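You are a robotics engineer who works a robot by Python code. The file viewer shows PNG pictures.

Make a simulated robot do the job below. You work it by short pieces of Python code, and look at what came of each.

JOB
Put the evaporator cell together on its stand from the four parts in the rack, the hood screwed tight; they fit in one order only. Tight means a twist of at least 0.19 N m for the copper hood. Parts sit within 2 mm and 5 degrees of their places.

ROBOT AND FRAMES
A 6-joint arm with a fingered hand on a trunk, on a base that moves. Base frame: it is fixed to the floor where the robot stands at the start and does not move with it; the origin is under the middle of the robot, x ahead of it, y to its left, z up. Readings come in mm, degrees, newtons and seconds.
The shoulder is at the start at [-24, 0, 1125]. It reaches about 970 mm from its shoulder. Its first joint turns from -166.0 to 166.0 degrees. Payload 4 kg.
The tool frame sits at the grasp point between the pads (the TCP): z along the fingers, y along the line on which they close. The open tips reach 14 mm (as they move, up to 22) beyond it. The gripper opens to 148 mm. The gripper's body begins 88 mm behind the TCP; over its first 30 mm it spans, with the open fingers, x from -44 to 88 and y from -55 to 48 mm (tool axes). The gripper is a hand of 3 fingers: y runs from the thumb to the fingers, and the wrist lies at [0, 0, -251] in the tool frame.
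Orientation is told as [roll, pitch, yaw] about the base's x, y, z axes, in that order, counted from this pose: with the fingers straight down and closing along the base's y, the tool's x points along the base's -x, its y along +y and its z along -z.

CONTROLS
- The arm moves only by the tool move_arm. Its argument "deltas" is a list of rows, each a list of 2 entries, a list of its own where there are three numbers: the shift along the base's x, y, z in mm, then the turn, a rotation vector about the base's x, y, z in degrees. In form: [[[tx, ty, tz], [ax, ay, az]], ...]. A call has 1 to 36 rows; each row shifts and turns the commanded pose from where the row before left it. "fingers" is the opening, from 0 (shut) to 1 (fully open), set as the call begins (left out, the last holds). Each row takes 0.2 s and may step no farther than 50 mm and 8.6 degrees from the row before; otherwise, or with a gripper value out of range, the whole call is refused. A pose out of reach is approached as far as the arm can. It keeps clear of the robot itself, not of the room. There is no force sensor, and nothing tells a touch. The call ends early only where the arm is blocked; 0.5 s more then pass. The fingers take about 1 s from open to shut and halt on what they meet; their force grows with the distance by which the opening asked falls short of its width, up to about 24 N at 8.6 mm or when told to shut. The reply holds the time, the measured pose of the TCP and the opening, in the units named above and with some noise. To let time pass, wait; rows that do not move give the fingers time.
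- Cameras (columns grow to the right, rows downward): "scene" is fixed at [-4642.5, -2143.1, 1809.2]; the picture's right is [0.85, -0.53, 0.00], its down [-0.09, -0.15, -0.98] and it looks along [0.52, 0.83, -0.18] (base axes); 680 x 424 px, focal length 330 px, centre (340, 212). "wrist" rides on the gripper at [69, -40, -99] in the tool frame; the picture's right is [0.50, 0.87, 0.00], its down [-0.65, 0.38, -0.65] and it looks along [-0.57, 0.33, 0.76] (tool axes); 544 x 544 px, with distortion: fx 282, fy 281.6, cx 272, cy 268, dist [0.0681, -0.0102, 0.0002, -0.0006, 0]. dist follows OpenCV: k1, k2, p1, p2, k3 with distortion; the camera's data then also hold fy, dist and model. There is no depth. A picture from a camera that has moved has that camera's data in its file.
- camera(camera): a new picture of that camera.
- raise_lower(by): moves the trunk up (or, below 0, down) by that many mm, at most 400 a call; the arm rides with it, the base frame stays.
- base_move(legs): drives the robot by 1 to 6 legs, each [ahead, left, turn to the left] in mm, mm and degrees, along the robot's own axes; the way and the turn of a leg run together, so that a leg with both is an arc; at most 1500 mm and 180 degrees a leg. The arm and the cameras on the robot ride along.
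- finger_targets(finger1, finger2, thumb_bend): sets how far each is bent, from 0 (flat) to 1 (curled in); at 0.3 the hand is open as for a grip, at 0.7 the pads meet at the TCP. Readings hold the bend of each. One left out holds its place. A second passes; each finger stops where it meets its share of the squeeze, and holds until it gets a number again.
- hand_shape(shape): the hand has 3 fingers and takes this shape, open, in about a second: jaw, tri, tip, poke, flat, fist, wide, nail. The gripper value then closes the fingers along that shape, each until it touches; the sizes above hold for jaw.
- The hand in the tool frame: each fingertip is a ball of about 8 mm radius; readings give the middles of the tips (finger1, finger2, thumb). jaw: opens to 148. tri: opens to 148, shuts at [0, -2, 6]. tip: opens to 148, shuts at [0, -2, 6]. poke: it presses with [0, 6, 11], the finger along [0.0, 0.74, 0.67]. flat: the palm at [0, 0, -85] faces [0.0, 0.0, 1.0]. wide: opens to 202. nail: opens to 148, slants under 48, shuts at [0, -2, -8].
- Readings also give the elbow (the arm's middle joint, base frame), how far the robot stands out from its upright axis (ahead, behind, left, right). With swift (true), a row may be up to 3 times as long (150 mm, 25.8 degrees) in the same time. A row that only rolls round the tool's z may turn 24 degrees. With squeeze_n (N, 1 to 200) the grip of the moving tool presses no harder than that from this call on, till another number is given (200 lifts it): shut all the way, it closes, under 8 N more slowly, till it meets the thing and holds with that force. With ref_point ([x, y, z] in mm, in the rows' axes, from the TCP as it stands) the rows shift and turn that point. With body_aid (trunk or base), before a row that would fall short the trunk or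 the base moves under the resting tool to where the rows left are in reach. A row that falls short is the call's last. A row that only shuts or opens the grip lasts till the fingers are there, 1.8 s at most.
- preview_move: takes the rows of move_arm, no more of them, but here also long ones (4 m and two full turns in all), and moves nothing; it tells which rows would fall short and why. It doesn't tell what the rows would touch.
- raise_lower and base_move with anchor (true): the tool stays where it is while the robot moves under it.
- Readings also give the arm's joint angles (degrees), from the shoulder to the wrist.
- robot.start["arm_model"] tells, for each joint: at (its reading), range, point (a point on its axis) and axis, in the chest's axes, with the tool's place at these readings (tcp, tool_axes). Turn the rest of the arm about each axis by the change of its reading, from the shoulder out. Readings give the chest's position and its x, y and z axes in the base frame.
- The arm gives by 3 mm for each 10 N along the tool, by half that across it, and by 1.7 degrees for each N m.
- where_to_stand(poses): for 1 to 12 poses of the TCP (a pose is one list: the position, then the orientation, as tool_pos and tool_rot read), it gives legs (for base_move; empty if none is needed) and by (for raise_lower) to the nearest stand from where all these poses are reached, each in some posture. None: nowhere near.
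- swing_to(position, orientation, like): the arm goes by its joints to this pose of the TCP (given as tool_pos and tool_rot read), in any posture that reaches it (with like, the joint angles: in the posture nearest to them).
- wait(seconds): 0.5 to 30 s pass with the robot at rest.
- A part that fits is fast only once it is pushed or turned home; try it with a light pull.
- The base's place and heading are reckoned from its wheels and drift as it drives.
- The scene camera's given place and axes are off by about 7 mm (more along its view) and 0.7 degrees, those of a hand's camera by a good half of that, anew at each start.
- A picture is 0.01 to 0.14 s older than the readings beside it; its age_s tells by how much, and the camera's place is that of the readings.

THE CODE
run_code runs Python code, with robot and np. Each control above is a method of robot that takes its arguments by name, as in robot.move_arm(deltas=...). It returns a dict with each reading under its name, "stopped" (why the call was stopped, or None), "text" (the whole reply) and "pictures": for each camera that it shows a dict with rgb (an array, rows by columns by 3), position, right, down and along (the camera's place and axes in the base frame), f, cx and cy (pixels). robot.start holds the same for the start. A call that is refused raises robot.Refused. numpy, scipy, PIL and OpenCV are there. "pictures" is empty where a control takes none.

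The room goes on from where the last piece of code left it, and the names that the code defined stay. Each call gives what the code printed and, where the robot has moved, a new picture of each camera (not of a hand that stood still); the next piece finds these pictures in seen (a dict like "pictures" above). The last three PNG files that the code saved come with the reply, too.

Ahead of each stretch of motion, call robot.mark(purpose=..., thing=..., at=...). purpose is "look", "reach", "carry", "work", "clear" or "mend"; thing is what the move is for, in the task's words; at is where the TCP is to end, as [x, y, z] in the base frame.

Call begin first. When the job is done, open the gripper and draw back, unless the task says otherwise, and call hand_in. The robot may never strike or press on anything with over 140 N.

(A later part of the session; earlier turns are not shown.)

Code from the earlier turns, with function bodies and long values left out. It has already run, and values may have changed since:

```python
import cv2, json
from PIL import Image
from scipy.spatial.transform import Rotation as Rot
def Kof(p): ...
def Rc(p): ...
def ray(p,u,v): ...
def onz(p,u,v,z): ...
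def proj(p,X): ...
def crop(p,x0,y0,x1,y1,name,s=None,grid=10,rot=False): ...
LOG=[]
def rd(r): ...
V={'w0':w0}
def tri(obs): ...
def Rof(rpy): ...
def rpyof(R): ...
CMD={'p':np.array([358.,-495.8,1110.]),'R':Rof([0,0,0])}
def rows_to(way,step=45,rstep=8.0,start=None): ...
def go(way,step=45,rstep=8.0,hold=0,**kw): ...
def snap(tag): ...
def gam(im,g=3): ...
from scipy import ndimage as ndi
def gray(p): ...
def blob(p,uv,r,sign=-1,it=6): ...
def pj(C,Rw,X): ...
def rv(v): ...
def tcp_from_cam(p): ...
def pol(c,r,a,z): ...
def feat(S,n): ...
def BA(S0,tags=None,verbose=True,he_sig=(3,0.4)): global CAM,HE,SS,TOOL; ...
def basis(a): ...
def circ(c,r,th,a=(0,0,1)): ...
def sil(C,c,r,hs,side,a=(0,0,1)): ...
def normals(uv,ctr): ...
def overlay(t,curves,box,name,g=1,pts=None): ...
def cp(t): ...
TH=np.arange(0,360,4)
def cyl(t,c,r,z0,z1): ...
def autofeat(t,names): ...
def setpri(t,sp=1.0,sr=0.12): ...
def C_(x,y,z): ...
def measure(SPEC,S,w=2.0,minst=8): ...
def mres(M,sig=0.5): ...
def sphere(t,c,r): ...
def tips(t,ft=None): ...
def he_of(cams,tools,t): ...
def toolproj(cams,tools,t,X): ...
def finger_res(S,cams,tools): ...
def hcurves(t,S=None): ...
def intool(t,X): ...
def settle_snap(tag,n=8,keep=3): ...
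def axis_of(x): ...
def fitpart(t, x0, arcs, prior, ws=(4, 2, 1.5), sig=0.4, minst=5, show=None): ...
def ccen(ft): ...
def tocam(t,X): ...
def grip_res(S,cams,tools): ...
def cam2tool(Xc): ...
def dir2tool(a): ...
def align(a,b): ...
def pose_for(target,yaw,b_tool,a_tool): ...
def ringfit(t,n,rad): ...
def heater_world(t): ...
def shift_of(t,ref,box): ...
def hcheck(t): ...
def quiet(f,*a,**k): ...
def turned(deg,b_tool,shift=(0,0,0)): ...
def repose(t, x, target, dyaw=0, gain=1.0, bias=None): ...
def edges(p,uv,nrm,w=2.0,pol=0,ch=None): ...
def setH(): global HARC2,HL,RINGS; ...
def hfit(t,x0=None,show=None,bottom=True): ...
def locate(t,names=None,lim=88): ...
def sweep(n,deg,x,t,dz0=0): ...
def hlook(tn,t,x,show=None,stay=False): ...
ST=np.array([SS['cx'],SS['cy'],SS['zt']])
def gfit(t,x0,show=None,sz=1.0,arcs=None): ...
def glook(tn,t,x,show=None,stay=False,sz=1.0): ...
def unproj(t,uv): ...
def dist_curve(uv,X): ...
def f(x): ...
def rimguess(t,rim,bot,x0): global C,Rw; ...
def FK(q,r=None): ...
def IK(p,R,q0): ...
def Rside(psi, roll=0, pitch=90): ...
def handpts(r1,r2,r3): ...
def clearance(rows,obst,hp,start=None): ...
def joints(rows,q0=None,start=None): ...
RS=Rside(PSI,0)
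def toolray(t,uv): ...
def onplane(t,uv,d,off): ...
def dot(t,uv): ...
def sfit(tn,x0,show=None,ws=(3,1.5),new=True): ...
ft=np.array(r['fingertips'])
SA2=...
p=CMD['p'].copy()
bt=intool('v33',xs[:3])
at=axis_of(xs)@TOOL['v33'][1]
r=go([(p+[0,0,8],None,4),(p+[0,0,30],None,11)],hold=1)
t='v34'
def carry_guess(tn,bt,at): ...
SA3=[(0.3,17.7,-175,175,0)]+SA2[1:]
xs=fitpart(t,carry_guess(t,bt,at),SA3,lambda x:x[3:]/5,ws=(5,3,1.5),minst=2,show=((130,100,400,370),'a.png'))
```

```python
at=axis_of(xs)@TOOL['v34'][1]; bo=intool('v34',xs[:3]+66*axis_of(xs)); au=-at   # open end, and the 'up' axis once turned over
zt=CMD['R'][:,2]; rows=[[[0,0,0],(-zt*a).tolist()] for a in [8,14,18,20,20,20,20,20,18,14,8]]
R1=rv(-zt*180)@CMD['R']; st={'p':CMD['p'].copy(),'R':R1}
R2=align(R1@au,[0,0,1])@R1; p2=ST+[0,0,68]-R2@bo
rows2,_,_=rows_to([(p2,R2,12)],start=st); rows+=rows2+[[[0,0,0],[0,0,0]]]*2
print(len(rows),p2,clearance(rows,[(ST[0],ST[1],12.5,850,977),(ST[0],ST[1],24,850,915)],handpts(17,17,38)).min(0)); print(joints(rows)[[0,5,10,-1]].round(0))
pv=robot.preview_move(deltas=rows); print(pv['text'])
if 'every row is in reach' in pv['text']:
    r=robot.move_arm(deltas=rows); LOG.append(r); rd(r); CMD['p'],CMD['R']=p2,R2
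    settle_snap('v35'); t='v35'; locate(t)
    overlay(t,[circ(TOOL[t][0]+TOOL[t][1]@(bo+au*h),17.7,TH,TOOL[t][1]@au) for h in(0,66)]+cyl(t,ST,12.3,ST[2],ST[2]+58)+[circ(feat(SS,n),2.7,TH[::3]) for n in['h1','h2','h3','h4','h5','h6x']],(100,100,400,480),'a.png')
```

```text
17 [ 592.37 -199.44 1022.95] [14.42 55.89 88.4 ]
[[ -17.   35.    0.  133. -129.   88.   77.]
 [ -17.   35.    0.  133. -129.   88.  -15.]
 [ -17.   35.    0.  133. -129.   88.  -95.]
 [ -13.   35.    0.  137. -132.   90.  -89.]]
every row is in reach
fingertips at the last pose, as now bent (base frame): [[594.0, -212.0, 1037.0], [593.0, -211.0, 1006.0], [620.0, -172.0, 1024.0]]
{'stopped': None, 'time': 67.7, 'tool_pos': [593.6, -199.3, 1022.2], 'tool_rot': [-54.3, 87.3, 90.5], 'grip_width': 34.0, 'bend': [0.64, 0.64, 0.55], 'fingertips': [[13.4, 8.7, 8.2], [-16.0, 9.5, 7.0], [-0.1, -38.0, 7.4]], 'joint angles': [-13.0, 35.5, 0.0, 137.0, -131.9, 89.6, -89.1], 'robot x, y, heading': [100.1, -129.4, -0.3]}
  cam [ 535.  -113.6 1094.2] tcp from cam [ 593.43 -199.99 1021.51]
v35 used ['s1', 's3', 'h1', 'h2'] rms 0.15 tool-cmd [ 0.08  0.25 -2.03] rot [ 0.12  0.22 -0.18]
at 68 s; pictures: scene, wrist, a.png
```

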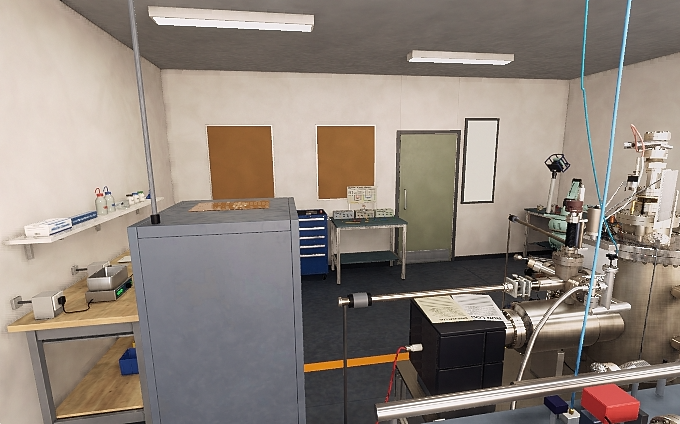

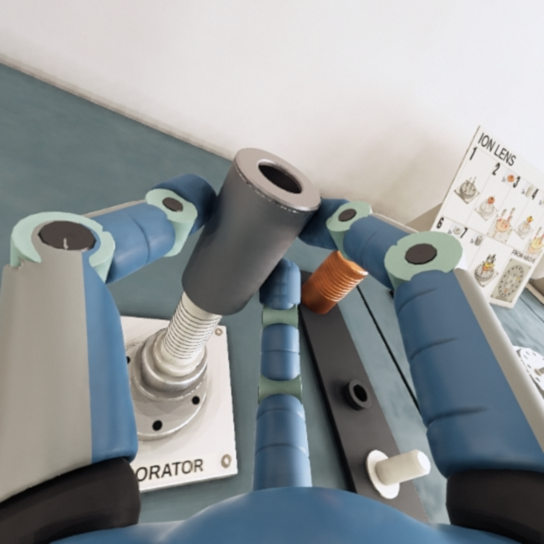

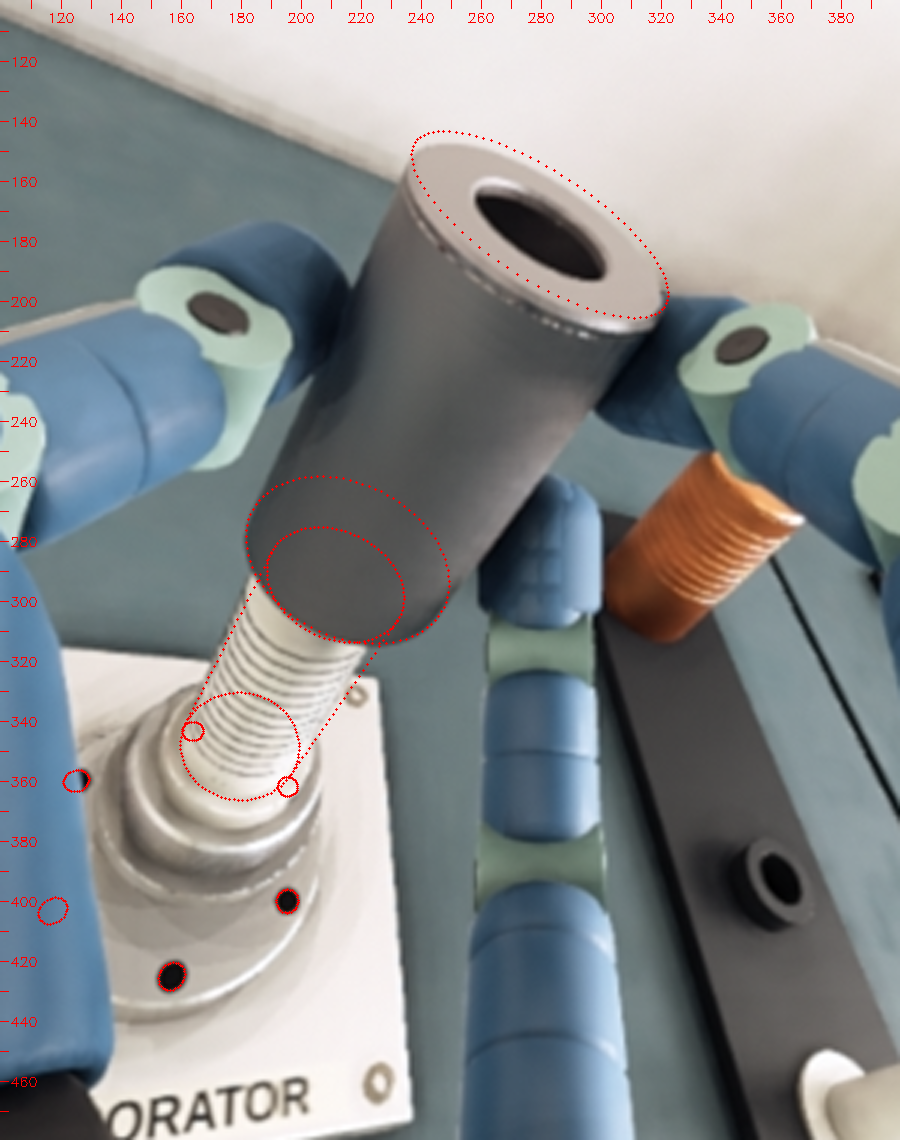

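```python
t='v35'
SU=[(65.7,17.6,110,250,0),(0.3,17.7,-70,70,0),('sil',17.7,3,20,1,0),('sil',17.7,3,20,-1,0),('sil',17.7,52,62,1,0),(66,9.3,-80,80,1)]
xs=fitpart(t,np.array(carry_guess(t,bo,au))-[0,0,1.5,0,0],SU,lambda x:x[3:]/5,ws=(3,2,1.5),minst=2,show=((160,120,340,340),'a.png'))
print(xs[:3]-ST,xs[3:],intool(t,xs[:3]),bo)
xh=fitpart(t,[*ST,0,0],[('sil',12.2,15,52,1,0),('sil',12.2,15,52,-1,0)]+[(9.25+3.75*k,12.2,-50,50,2) for k in(6,8,10,11)],lambda x:np.r_[(x[2]-ST[2])/0.5,x[3:]/0.7],ws=(2.5,1.5),minst=2,show=((130,280,240,400),'c.png'))
print(xh[:3]-ST,xh[3:])
overlay(t,[circ((ST[0],ST[1],z),r,TH) for z,r in [(919.2,15.4),(913.2,15.4),(913.2,20),(900,24)]],(120,320,220,420),'b.png')
```

```text
v35 fit [ 604.36 -189.59  984.24   -0.3     0.28] sd [0.08 0.08 0.07 0.09 0.1 ] res [(16, -0.04, 0.32), (17, -0.04, 0.15), (8, -0.05, 0.28), (8, 0.09, 0.08), (8, 0.23, 0.17), (20, -0.02, 0.2)]
[-0.    0.23 65.09] [-0.3   0.28] [-37.09 -13.31   5.18] [-36.23 -13.37   5.1 ]
v35 fit [ 604.34 -189.57  919.55    0.39    0.95] sd [0.34 0.43 0.63 0.45 0.43] res [(6, -0.55, 0.83), (8, -0.07, 0.71), (10, 0.08, 0.68), (8, -0.1, 0.67), (8, -0.16, 0.73), (9, -0.2, 0.66)]
[-0.02  0.24  0.39] [0.39 0.95]
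at 68 s; pictures: a.png, c.png, b.png
```

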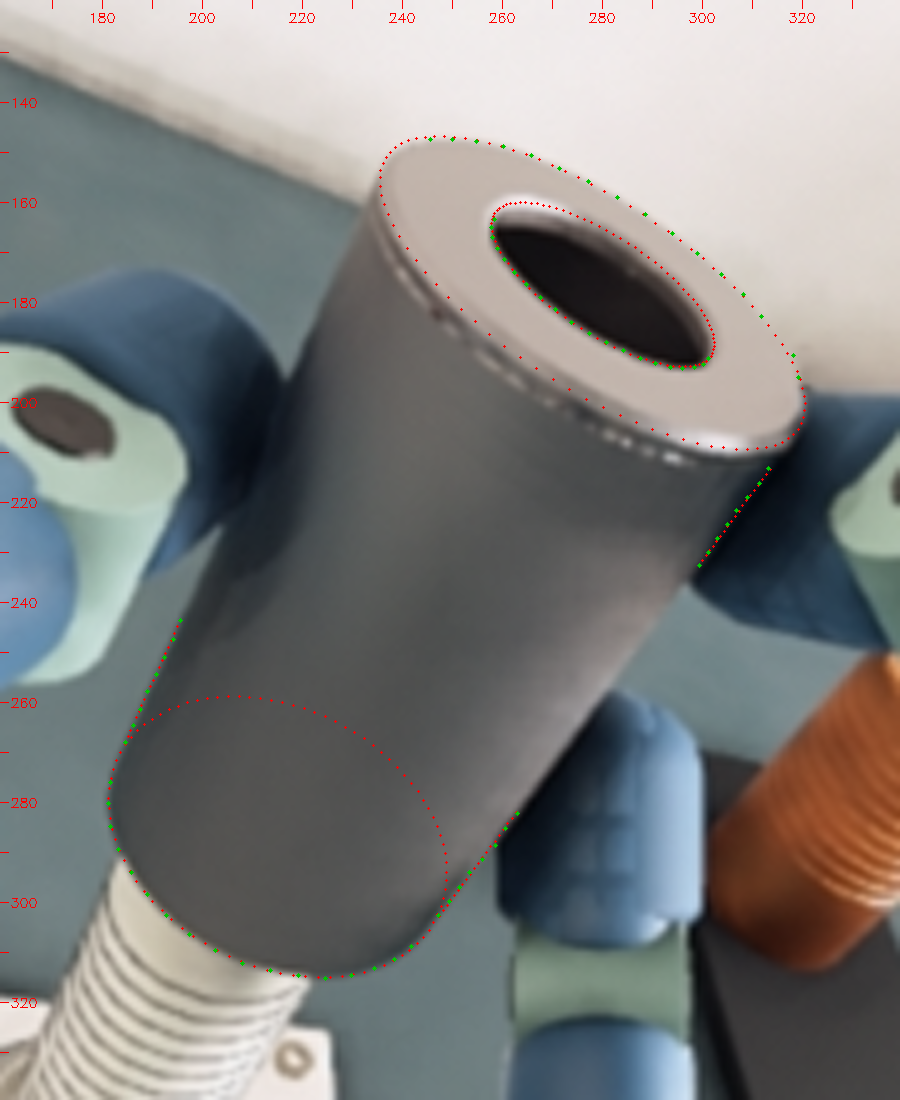

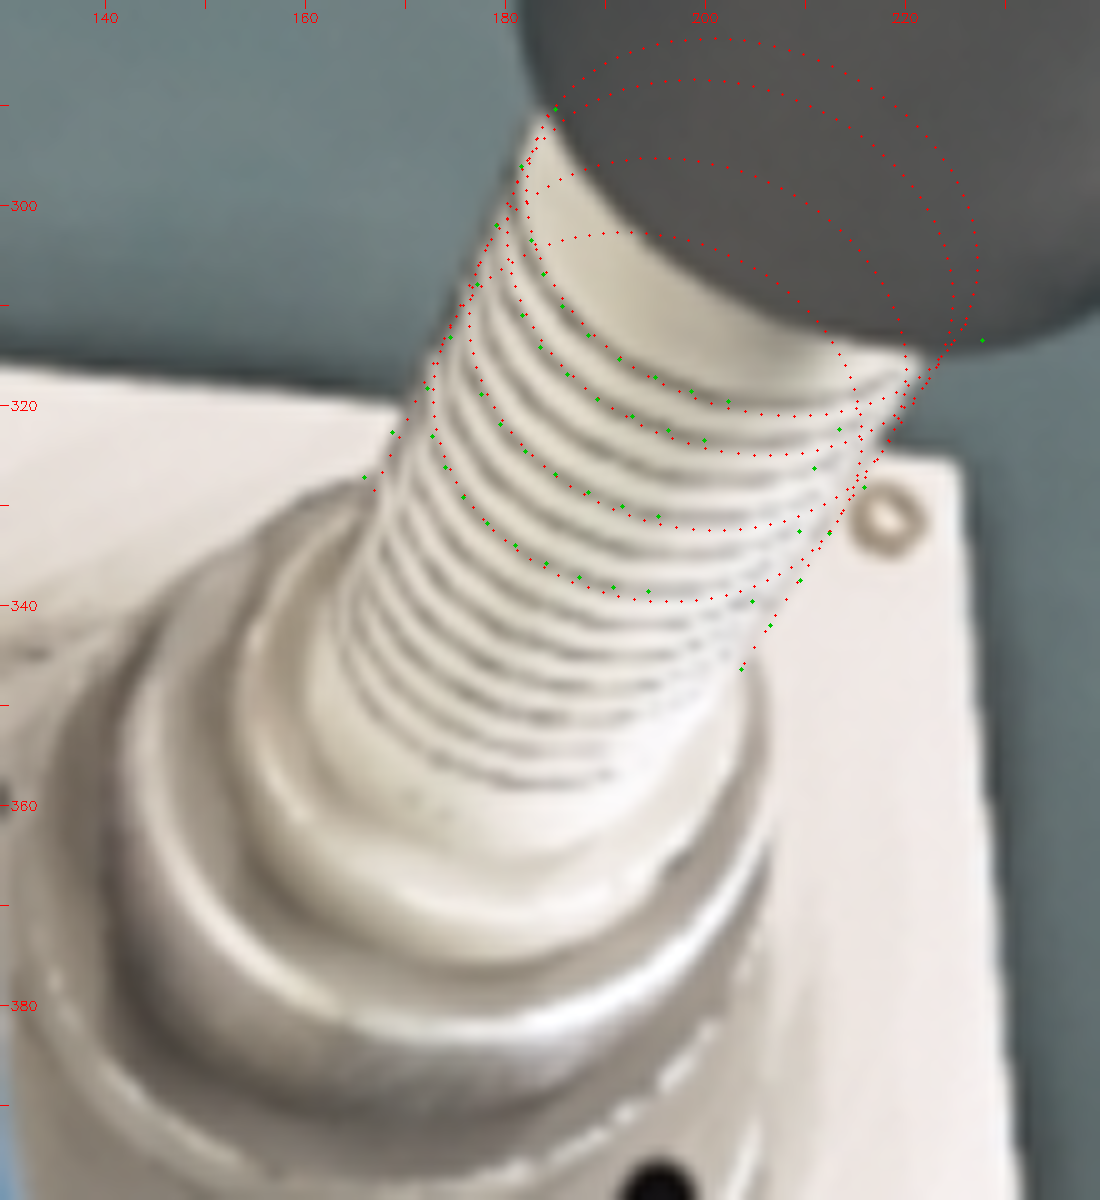

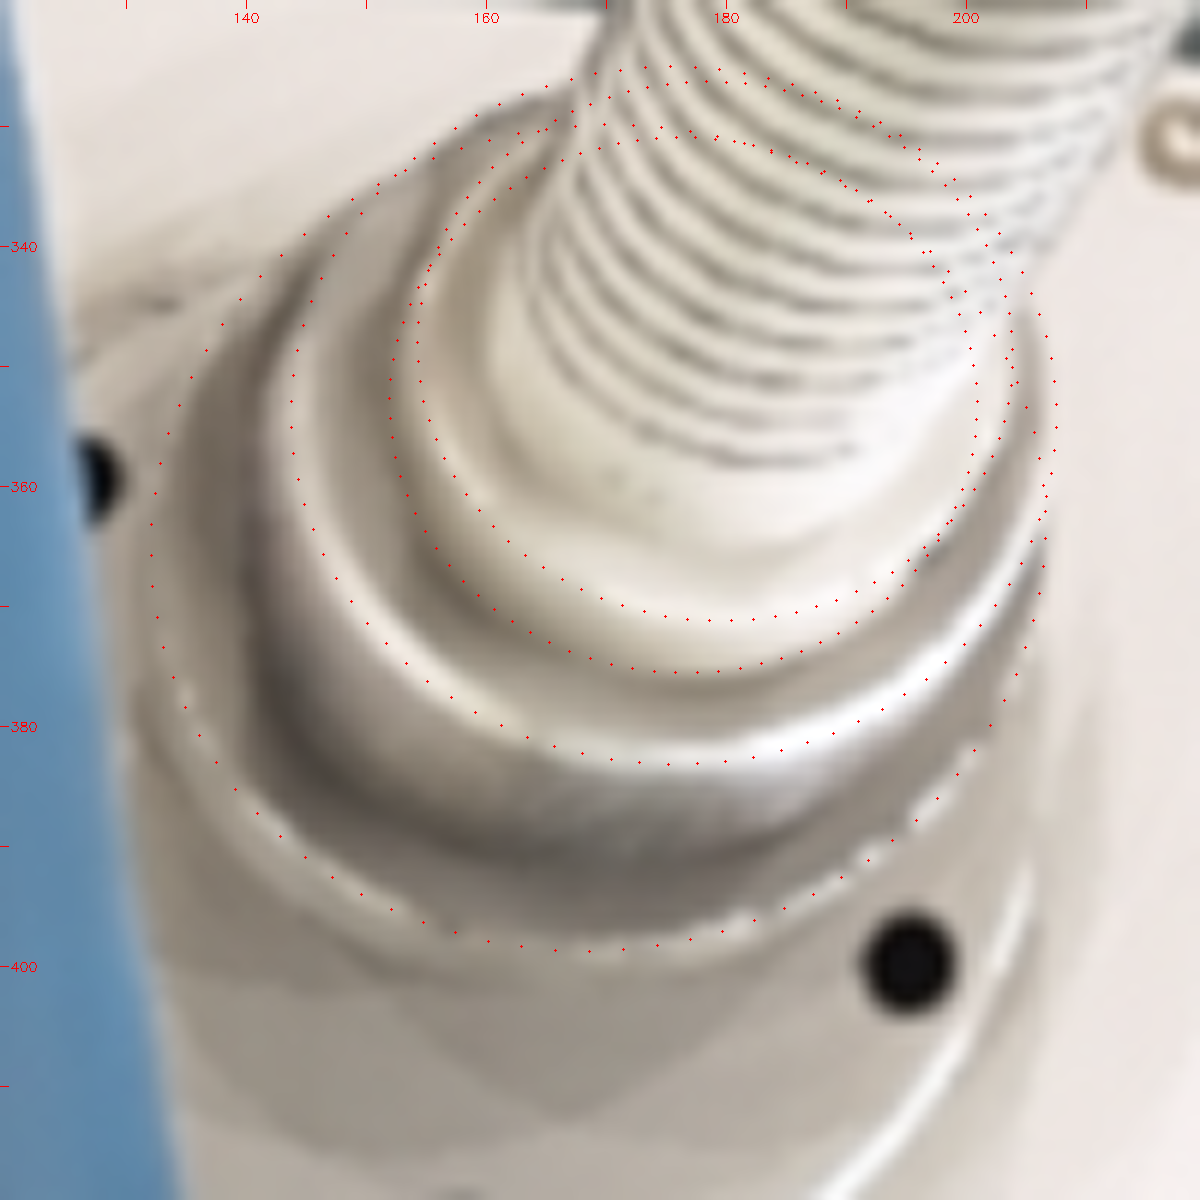

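```python
def ulook(tn,t,x,show=None,arcs=None,stay=False):
    bt=intool(t,x[:3]); at=axis_of(x)@TOOL[t][1]; quiet(settle_snap,tn,6,2); locate(tn)
    x=fitpart(tn,x if stay else carry_guess(tn,bt,at),arcs or SU,lambda x:x[3:]/5,ws=(4,2,1.5),minst=2,show=show)
    print('   bottom-ST',x[:3]-ST,'tilt',x[3:],'in tool',intool(tn,x[:3])); return x,tn
pa=repose(t,xs,ST+[0.3,0.4,46],bias=[0.2,0,-1])
r=go([(pa[0],pa[1],7)],hold=1)
xs,t=ulook('v36',t,xs)
if abs(xs[2]-ST[2]-46)<2.5 and np.hypot(*xs[3:])<2:
    pa=repose(t,xs,ST+[0.2,0,3.5])
    rows,_,_=rows_to([(pa[0],pa[1],11)]); print(clearance(rows,[(ST[0],ST[1],24,850,900),(ST[0],ST[1],35,850,871)],handpts(17,17,38)).min(0))
    r=go([(pa[0],pa[1],11)],hold=2)
    xs,t=ulook('v37',t,xs,show=((130,120,340,380),'a.png'))
```

```text
{'stopped': None, 'time': 68.7, 'tool_pos': [593.5, -199.5, 1001.8], 'tool_rot': [-54.7, 87.3, 90.0], 'grip_width': 34.0, 'bend': [0.64, 0.64, 0.55], 'fingertips': [[13.4, 8.7, 8.2], [-16.0, 9.5, 7.0], [-0.1, -38.0, 7.4]], 'joint angles': [-12.9, 39.1, 0.0, 135.6, -131.9, 91.2, -87.3], 'robot x, y, heading': [100.1, -129.4, -0.3]}
  cmd [ 592.75 -199.21 1002.85] [-53.47  87.17  91.53] err [ 0.75 -0.29 -1.05]
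v36 used ['s3', 'h1', 'h2'] rms 0.13 tool-cmd [ 1.11 -0.07 -1.92] rot [-0.11 -0.08 -0.24]
v36 fit [ 605.69 -189.54  964.29   -0.29    0.23] sd [0.09 0.08 0.07 0.09 0.1 ] res [(17, -0.05, 0.32), (17, -0.06, 0.26), (8, -0.01, 0.37), (8, 0.1, 0.07), (8, 0.28, 0.32), (20, -0.01, 0.2)]
   bottom-ST [ 1.32  0.28 45.14] tilt [-0.29  0.23] in tool [-37.06 -13.34   5.04]
[22.82 37.33 39.37]
{'stopped': None, 'time': 70.2, 'tool_pos': [592.7, -199.5, 959.7], 'tool_rot': [-46.3, 87.0, 98.9], 'grip_width': 34.0, 'bend': [0.64, 0.64, 0.55], 'fingertips': [[13.4, 8.7, 8.2], [-16.0, 9.5, 7.0], [-0.1, -38.0, 7.4]], 'joint angles': [-12.4, 46.3, 0.0, 133.4, -132.7, 94.0, -83.8], 'robot x, y, heading': [100.1, -129.4, -0.3]}
  cmd [ 591.82 -199.63  961.23] [-48.07  86.92  96.92] err [ 0.88  0.13 -1.53]
v37 used ['h1', 'h2', 'h6x'] rms 0.02 tool-cmd [ 0.15  0.08 -2.16] rot [-0.11  0.06  0.18]
v37 fit [ 603.51 -189.69  922.41    0.05    0.17] sd [0.08 0.08 0.07 0.09 0.1 ] res [(17, -0.02, 0.27), (17, -0.09, 0.29), (8, 0.03, 0.38), (8, 0.04, 0.11), (8, 0.31, 0.24), (20, -0.02, 0.26)]
   bottom-ST [-0.85  0.13  3.25] tilt [0.05 0.17] in tool [-37.04 -13.29   5.16]
at 70 s; pictures: scene, wrist, a.png
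```

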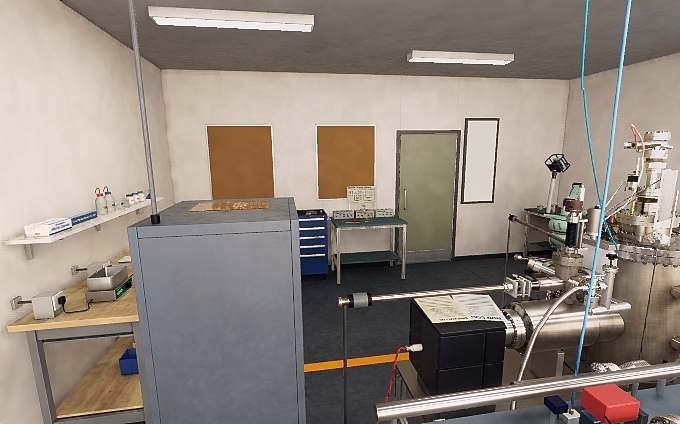

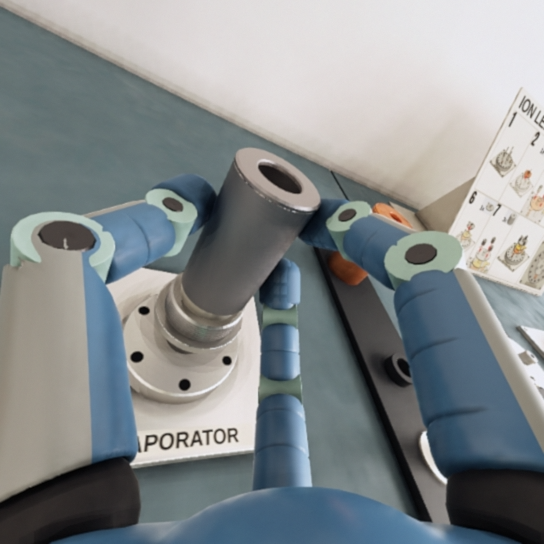

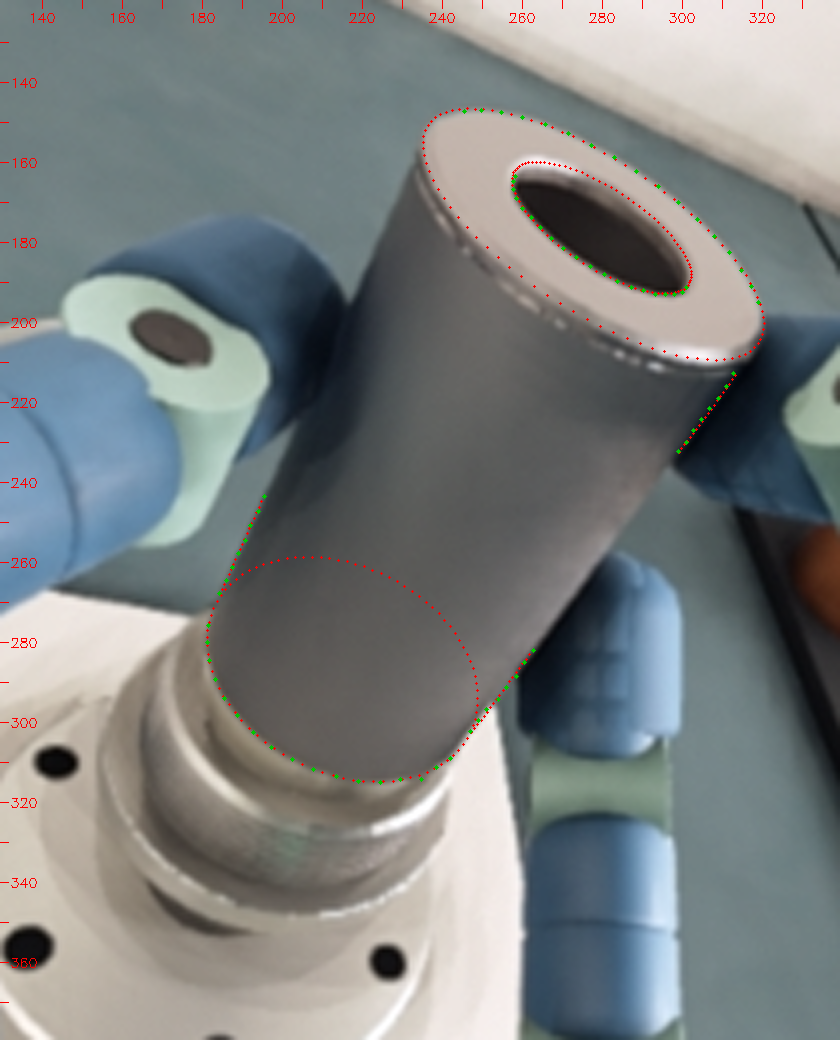

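```python
p=CMD['p'].copy()
r=go([(p+[0.9,-0.1,-1.5],None),(p+[0.9,-0.1,-10.3],None,2.3)],hold=2)
xs,t=ulook('v38',t,xs,show=((130,120,340,380),'a.png'))
```

```text
{'stopped': None, 'time': 71.7, 'tool_pos': [592.8, -199.8, 951.5], 'tool_rot': [-48.1, 87.0, 97.1], 'grip_width': 33.8, 'bend': [0.64, 0.64, 0.55], 'fingertips': [[13.4, 8.7, 8.2], [-14.7, 10.6, 6.6], [-0.1, -38.0, 7.4]], 'joint angles': [-12.5, 47.8, 0.0, 132.6, -132.7, 94.5, -83.1], 'robot x, y, heading': [100.1, -129.4, -0.3]}
  cmd [ 592.72 -199.73  950.93] [-48.07  86.92  96.92] err [ 0.08 -0.07  0.57]
v38 used ['h1', 'h2', 'h6x'] rms 0.02 tool-cmd [-0.46  0.72 -0.44] rot [-0.06  0.    0.18]
v38 fit [ 602.25 -187.71  915.35    0.36    0.2 ] sd [0.1  0.11 0.08 0.14 0.14] res [(17, -0.05, 0.42), (17, -0.32, 0.44), (8, 0.13, 0.84), (8, 0.34, 0.74), (7, 0.64, 0.1), (17, -0.11, 0.61)]
   bottom-ST [-2.11  2.1  -3.81] tilt [0.36 0.2 ] in tool [-35.63 -13.6    3.01]
at 72 s; pictures: scene, wrist, a.png
```

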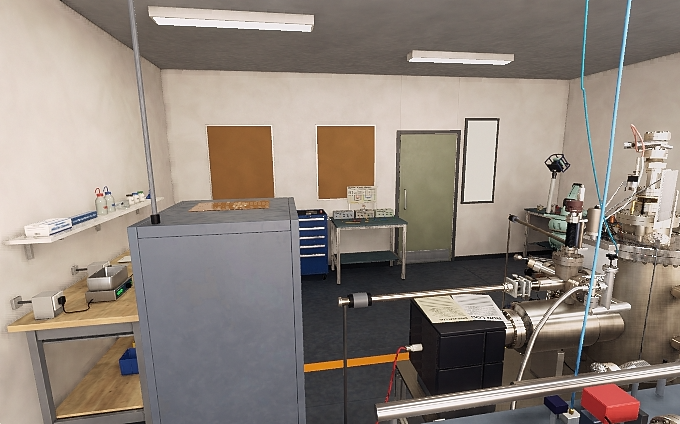

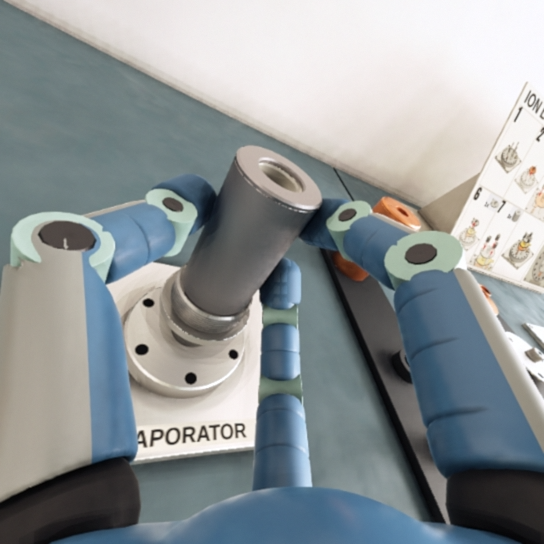

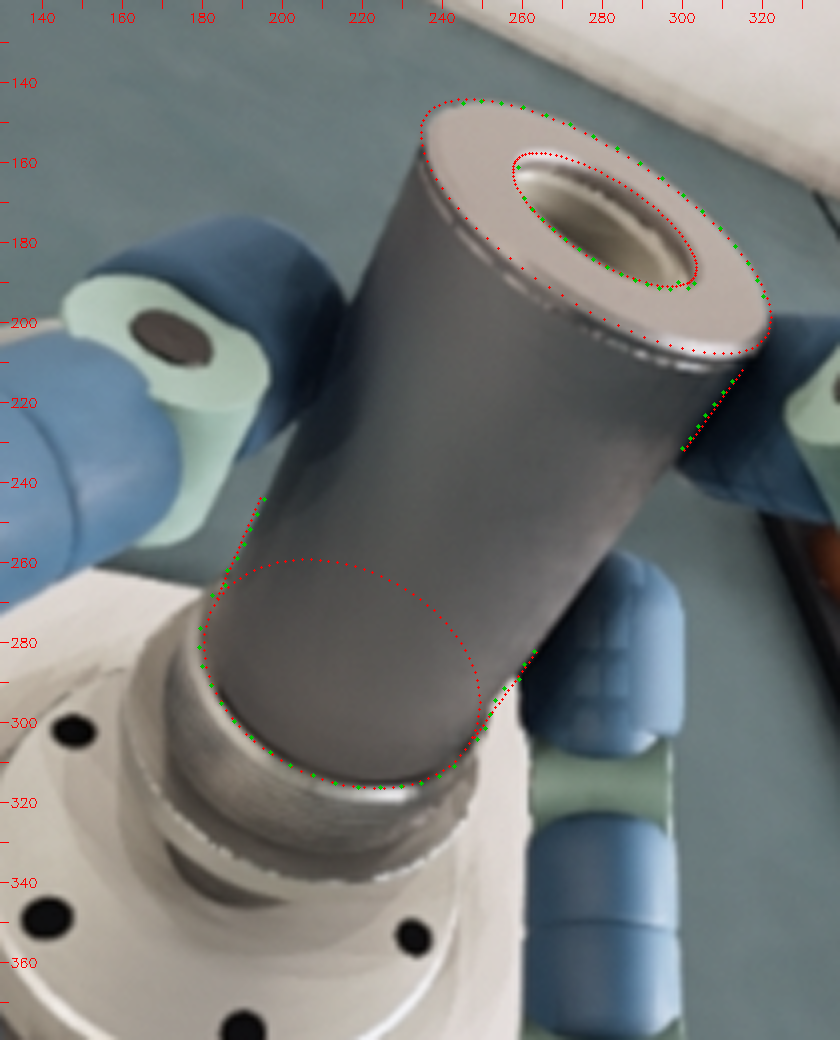

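```python
SU2=[(65.7,17.6,110,250,0),('sil',17.7,14,22,1,0),('sil',17.7,14,22,-1,0),('sil',17.7,52,62,1,0),(66,9.3,-80,80,0),(64.3,17.7,-70,70,0)]
for tn,x0 in(('v37',[603.51,-189.69,922.41,0,0]),('v38',[604.3,-189.7,914,0,0])):
    x=fitpart(tn,x0,SU2[:5],lambda x:x[3:]/5,ws=(2.5,1.5),minst=2); print(x[:3]-ST,x[3:],intool(tn,x[:3]))
overlay('v38',[circ(x[:3],17.7,TH,axis_of(x))]+[circ((ST[0],ST[1],z),r,TH) for z,r in [(913.2,20),(900,24)]],(155,260,265,350),'a.png')
crop(V['v38']['rgb'],155,260,265,350,'b.png')
crop(V['v38']['rgb'],230,135,330,220,'c.png')
```

```text
v37 fit [ 603.6  -189.92  922.36    0.04    0.28] sd [0.21 0.21 0.09 0.13 0.12] res [(17, 0.01, 0.25), (8, -0.28, 0.32), (8, -0.09, 0.09), (8, 0.28, 0.24), (20, -0.02, 0.26)]
[-0.76 -0.11  3.2 ] [0.04 0.28] [-37.07 -13.15   5.37]
v38 fit [ 603.7  -189.35  914.8    -0.16    0.62] sd [0.19 0.2  0.09 0.13 0.12] res [(17, 0.02, 0.21), (8, -0.21, 0.31), (8, -0.05, 0.09), (7, 0.22, 0.11), (20, -0.09, 0.48)]
[-0.66  0.47 -4.36] [-0.16  0.62] [-36.08 -13.07   5.15]
at 72 s; pictures: a.png, b.png, c.png
```

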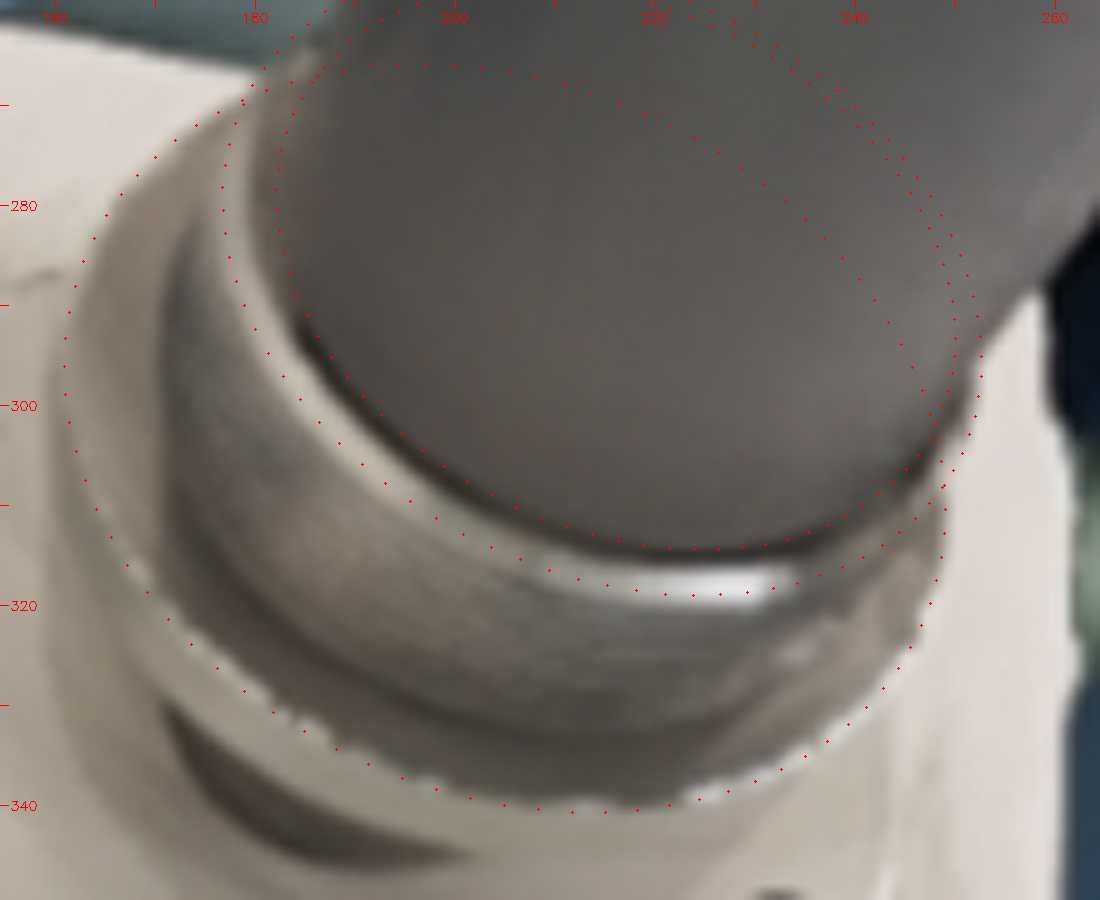

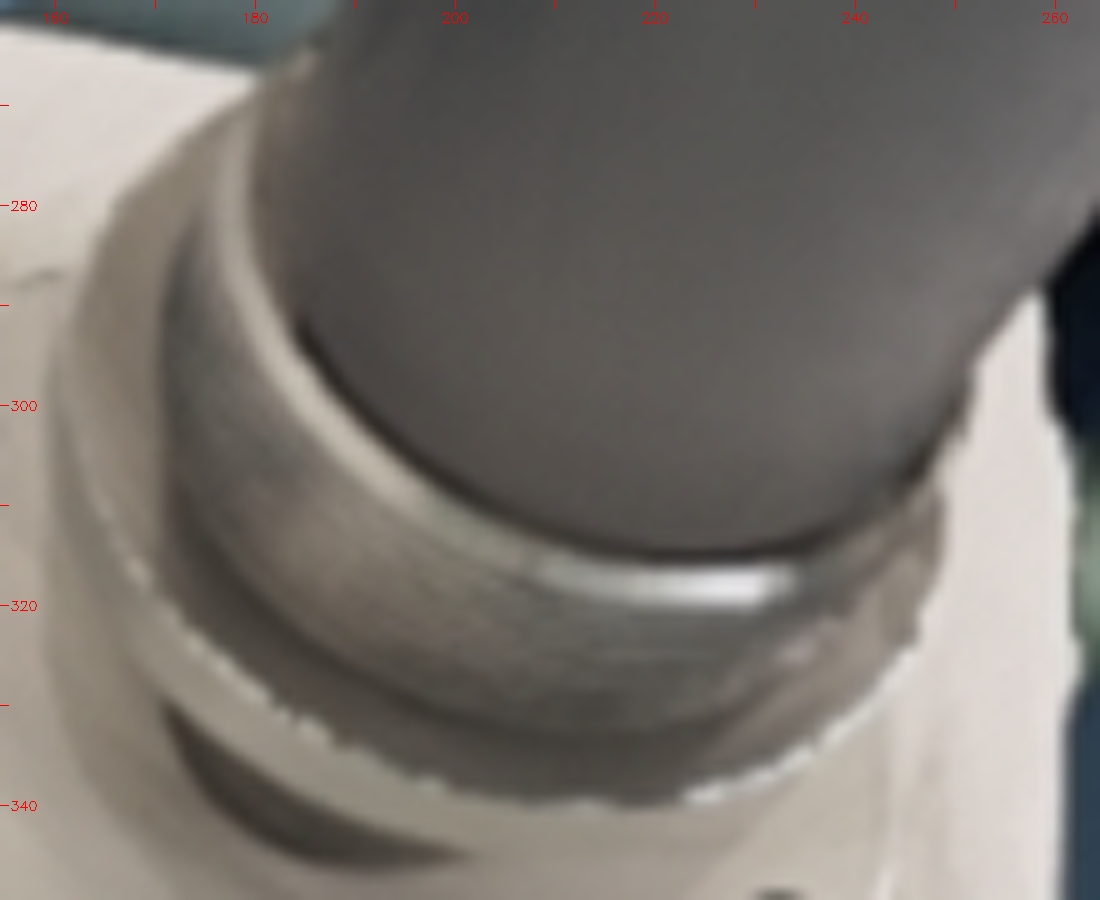

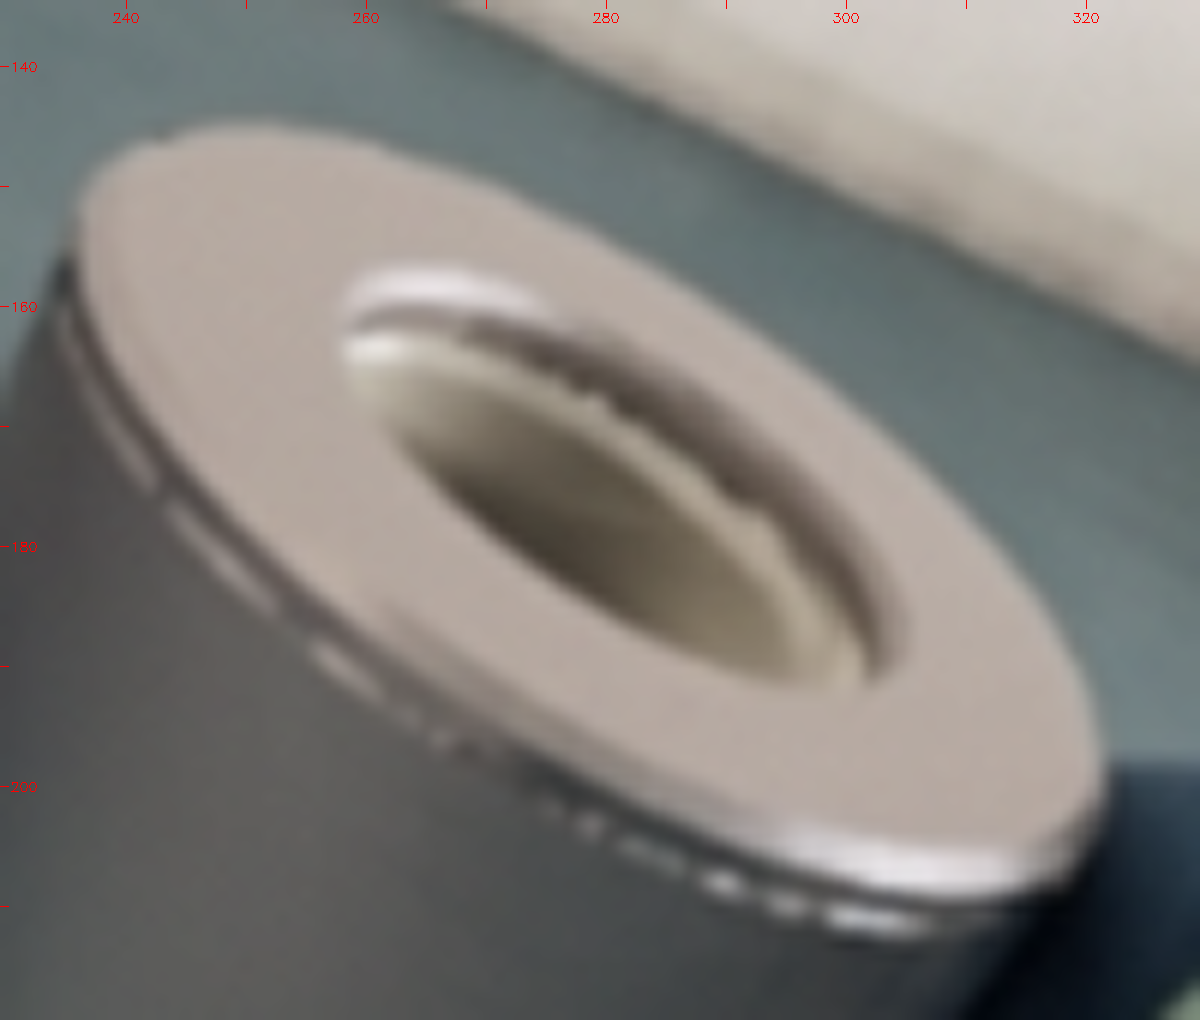

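```python
robot.mark(purpose='clear',thing='shield',at=[555,-173,955])
p=CMD['p'].copy(); zt=CMD['R'][:,2].copy(); zt[2]=0
r=go([(p+[0,0,1.5],None)],hold=2,fingers=0.52)
quiet(settle_snap,'v39',6,2); locate('v39')
x=fitpart('v39',[604.0,-189.6,914.5,0,0],SU2[:5],lambda x:x[3:]/5,ws=(2.5,1.5),minst=2,show=((130,120,340,380),'a.png')); print(x[:3]-ST,x[3:])
def jrows(qs,start=None,step=45,rstep=8.0):
    # rows that follow straight joint-space legs through the postures qs
    poses=[]
    for a,b in zip(qs[:-1],qs[1:]):
        a=np.array(a,float);b=np.array(b,float)
        poses+=[FK(a+(b-a)*s)[:2] for s in np.linspace(0,1,61)[1:]]
    return poses
def rows_along(poses,start=None,step=44,rstep=8.0):
    p=(start or CMD)['p'].copy(); R=(start or CMD)['R'].copy(); rows=[]; i=0
    while i<len(poses):
        j=i
        while j+1<len(poses) and np.linalg.norm(poses[j+1][0]-p)<step and np.linalg.norm(Rot.from_matrix(poses[j+1][1]@R.T).as_rotvec(degrees=True))<rstep: j+=1
        q,Q=poses[j]; rows.append([(q-p).tolist(),Rot.from_matrix(Q@R.T).as_rotvec(degrees=True).tolist()]); p,R=q,Q; i=j+1
    return rows,p,R
KP=np.array([SS['kx'],SS['ky'],SS['kz0']])
q0=np.array(r['joint angles'])
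q1=IK(CMD['p']-42*zt+[0,0,12],CMD['R'],q0)
for yaw in(-100,-70,-45,-10):
    q2=IK(KP+[0,0,85],Rof([0,0,yaw]),[30,25,0,105,5,45,-120-yaw]); print(yaw,q2.round(0))
print(q0,q1.round(0))
```

```text
{'stopped': None, 'time': 72.8, 'tool_pos': [593.0, -198.6, 953.3], 'tool_rot': [-46.7, 86.9, 98.5], 'grip_width': 83.3, 'bend': [0.49, 0.49, 0.46], 'fingertips': [[39.6, 23.3, 5.8], [-40.1, 23.3, 6.3], [-0.5, -53.5, 6.1]], 'joint angles': [-12.3, 47.6, 0.0, 132.8, -132.8, 94.5, -83.2], 'robot x, y, heading': [100.1, -129.4, -0.3]}
  cmd [ 592.72 -199.73  952.43] [-48.07  86.92  96.92] err [0.28 1.13 0.87]
v39 used ['h1', 'h2', 'h6x'] rms 0.04 tool-cmd [-1.14 -0.15 -0.97] rot [-0.06  0.02  0.17]
v39 fit [ 603.41 -189.51  914.95   -0.5     0.41] sd [0.19 0.19 0.09 0.13 0.12] res [(17, 0.03, 0.23), (8, -0.13, 0.37), (8, -0.02, 0.06), (8, 0.12, 0.22), (20, -0.11, 0.42)]
[-0.96  0.3  -4.2 ] [-0.5   0.41]
-100 [ 30.  20.   0. 116.   6.  38. -25.]
-70 [ 30.  20.   0. 116.   6.  38. -55.]
-45 [ 30.  20.   0. 116.   6.  38. -80.]
-10 [  30.   20.    0.  116.    6.   38. -115.]
[ -12.3   47.6    0.   132.8 -132.8   94.5  -83.2] [ -18.   46.   -0.  138. -127.   96.  -81.]
at 73 s; pictures: scene, wrist, a.png
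```

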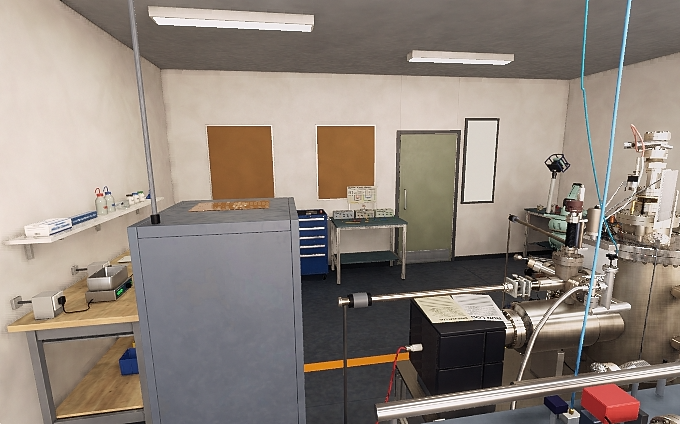

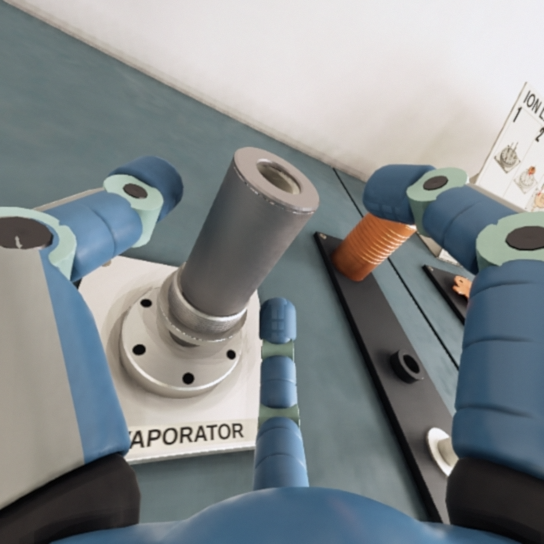

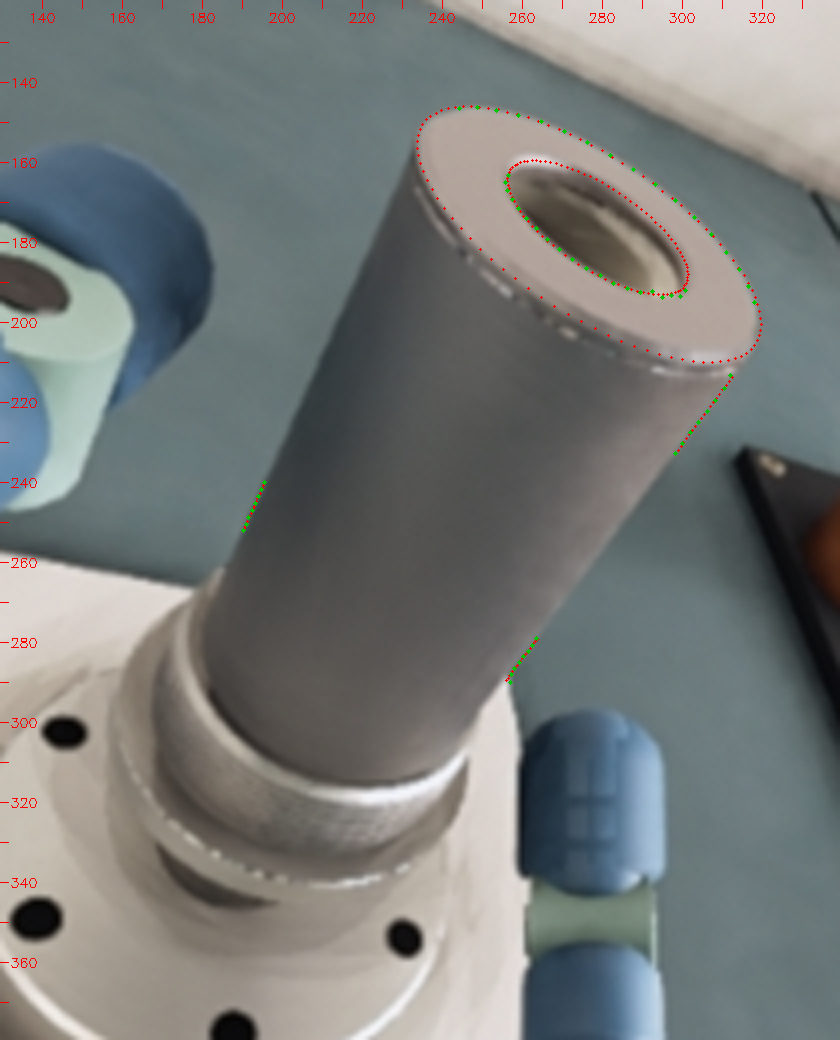

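```python
def profile(t,r_z_list,azs=(-40,-20,0,20)):
    C=CAM[t][0]; az=np.degrees(np.arctan2(C[1]-ST[1],C[0]-ST[0]))
    return np.mean([ndi.map_coordinates(gray(V[t]),pj(*CAM[t],np.array([circ((ST[0],ST[1],ST[2]+z),r,az+d)[0] for r,z in r_z_list])).T[::-1],order=3) for d in azs],0)
from PIL import ImageDraw
def unwrap(t,r,z0=-24,z1=8,a0=-85,a1=85):
    C=CAM[t][0]; az=np.degrees(np.arctan2(C[1]-ST[1],C[0]-ST[0])); zs=np.arange(z1,z0,-0.05); an=np.arange(a0,a1,0.6)
    A,Z=np.meshgrid(np.radians(az+an),zs); X=np.stack([ST[0]+r*np.cos(A),ST[1]+r*np.sin(A),ST[2]+Z],-1).reshape(-1,3)
    uv=pj(*CAM[t],X).astype(np.float32).reshape(*A.shape,2); im=cv2.remap(V[t]['rgb'],uv[...,0],uv[...,1],cv2.INTER_CUBIC).copy()
    for z in range(z0+2,z1,2):
        y=int((z1-z)/0.05); cv2.line(im,(0,y),(10,y),(255,0,0),1); cv2.line(im,(135,y),(148,y),(255,0,0),1); cv2.putText(im,str(z),(12,y+4),0,0.4,(255,0,0),1)
    cv2.putText(im,f'{t} r={r}',(60,15),0,0.5,(255,255,0),1); return im
Image.fromarray(np.vstack([np.hstack([unwrap(k,15.2) for k in('v4','v5','v3','v35','v37')]),np.hstack([unwrap(k,20.2) for k in('v4','v5','v3','v35','v37')])])).save('a.png')
Image.fromarray(np.hstack([unwrap(k,17.7) for k in('v37','v38','v39','v35')])).save('b.png')
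```

```text
at 73 s; pictures: a.png, b.png
```

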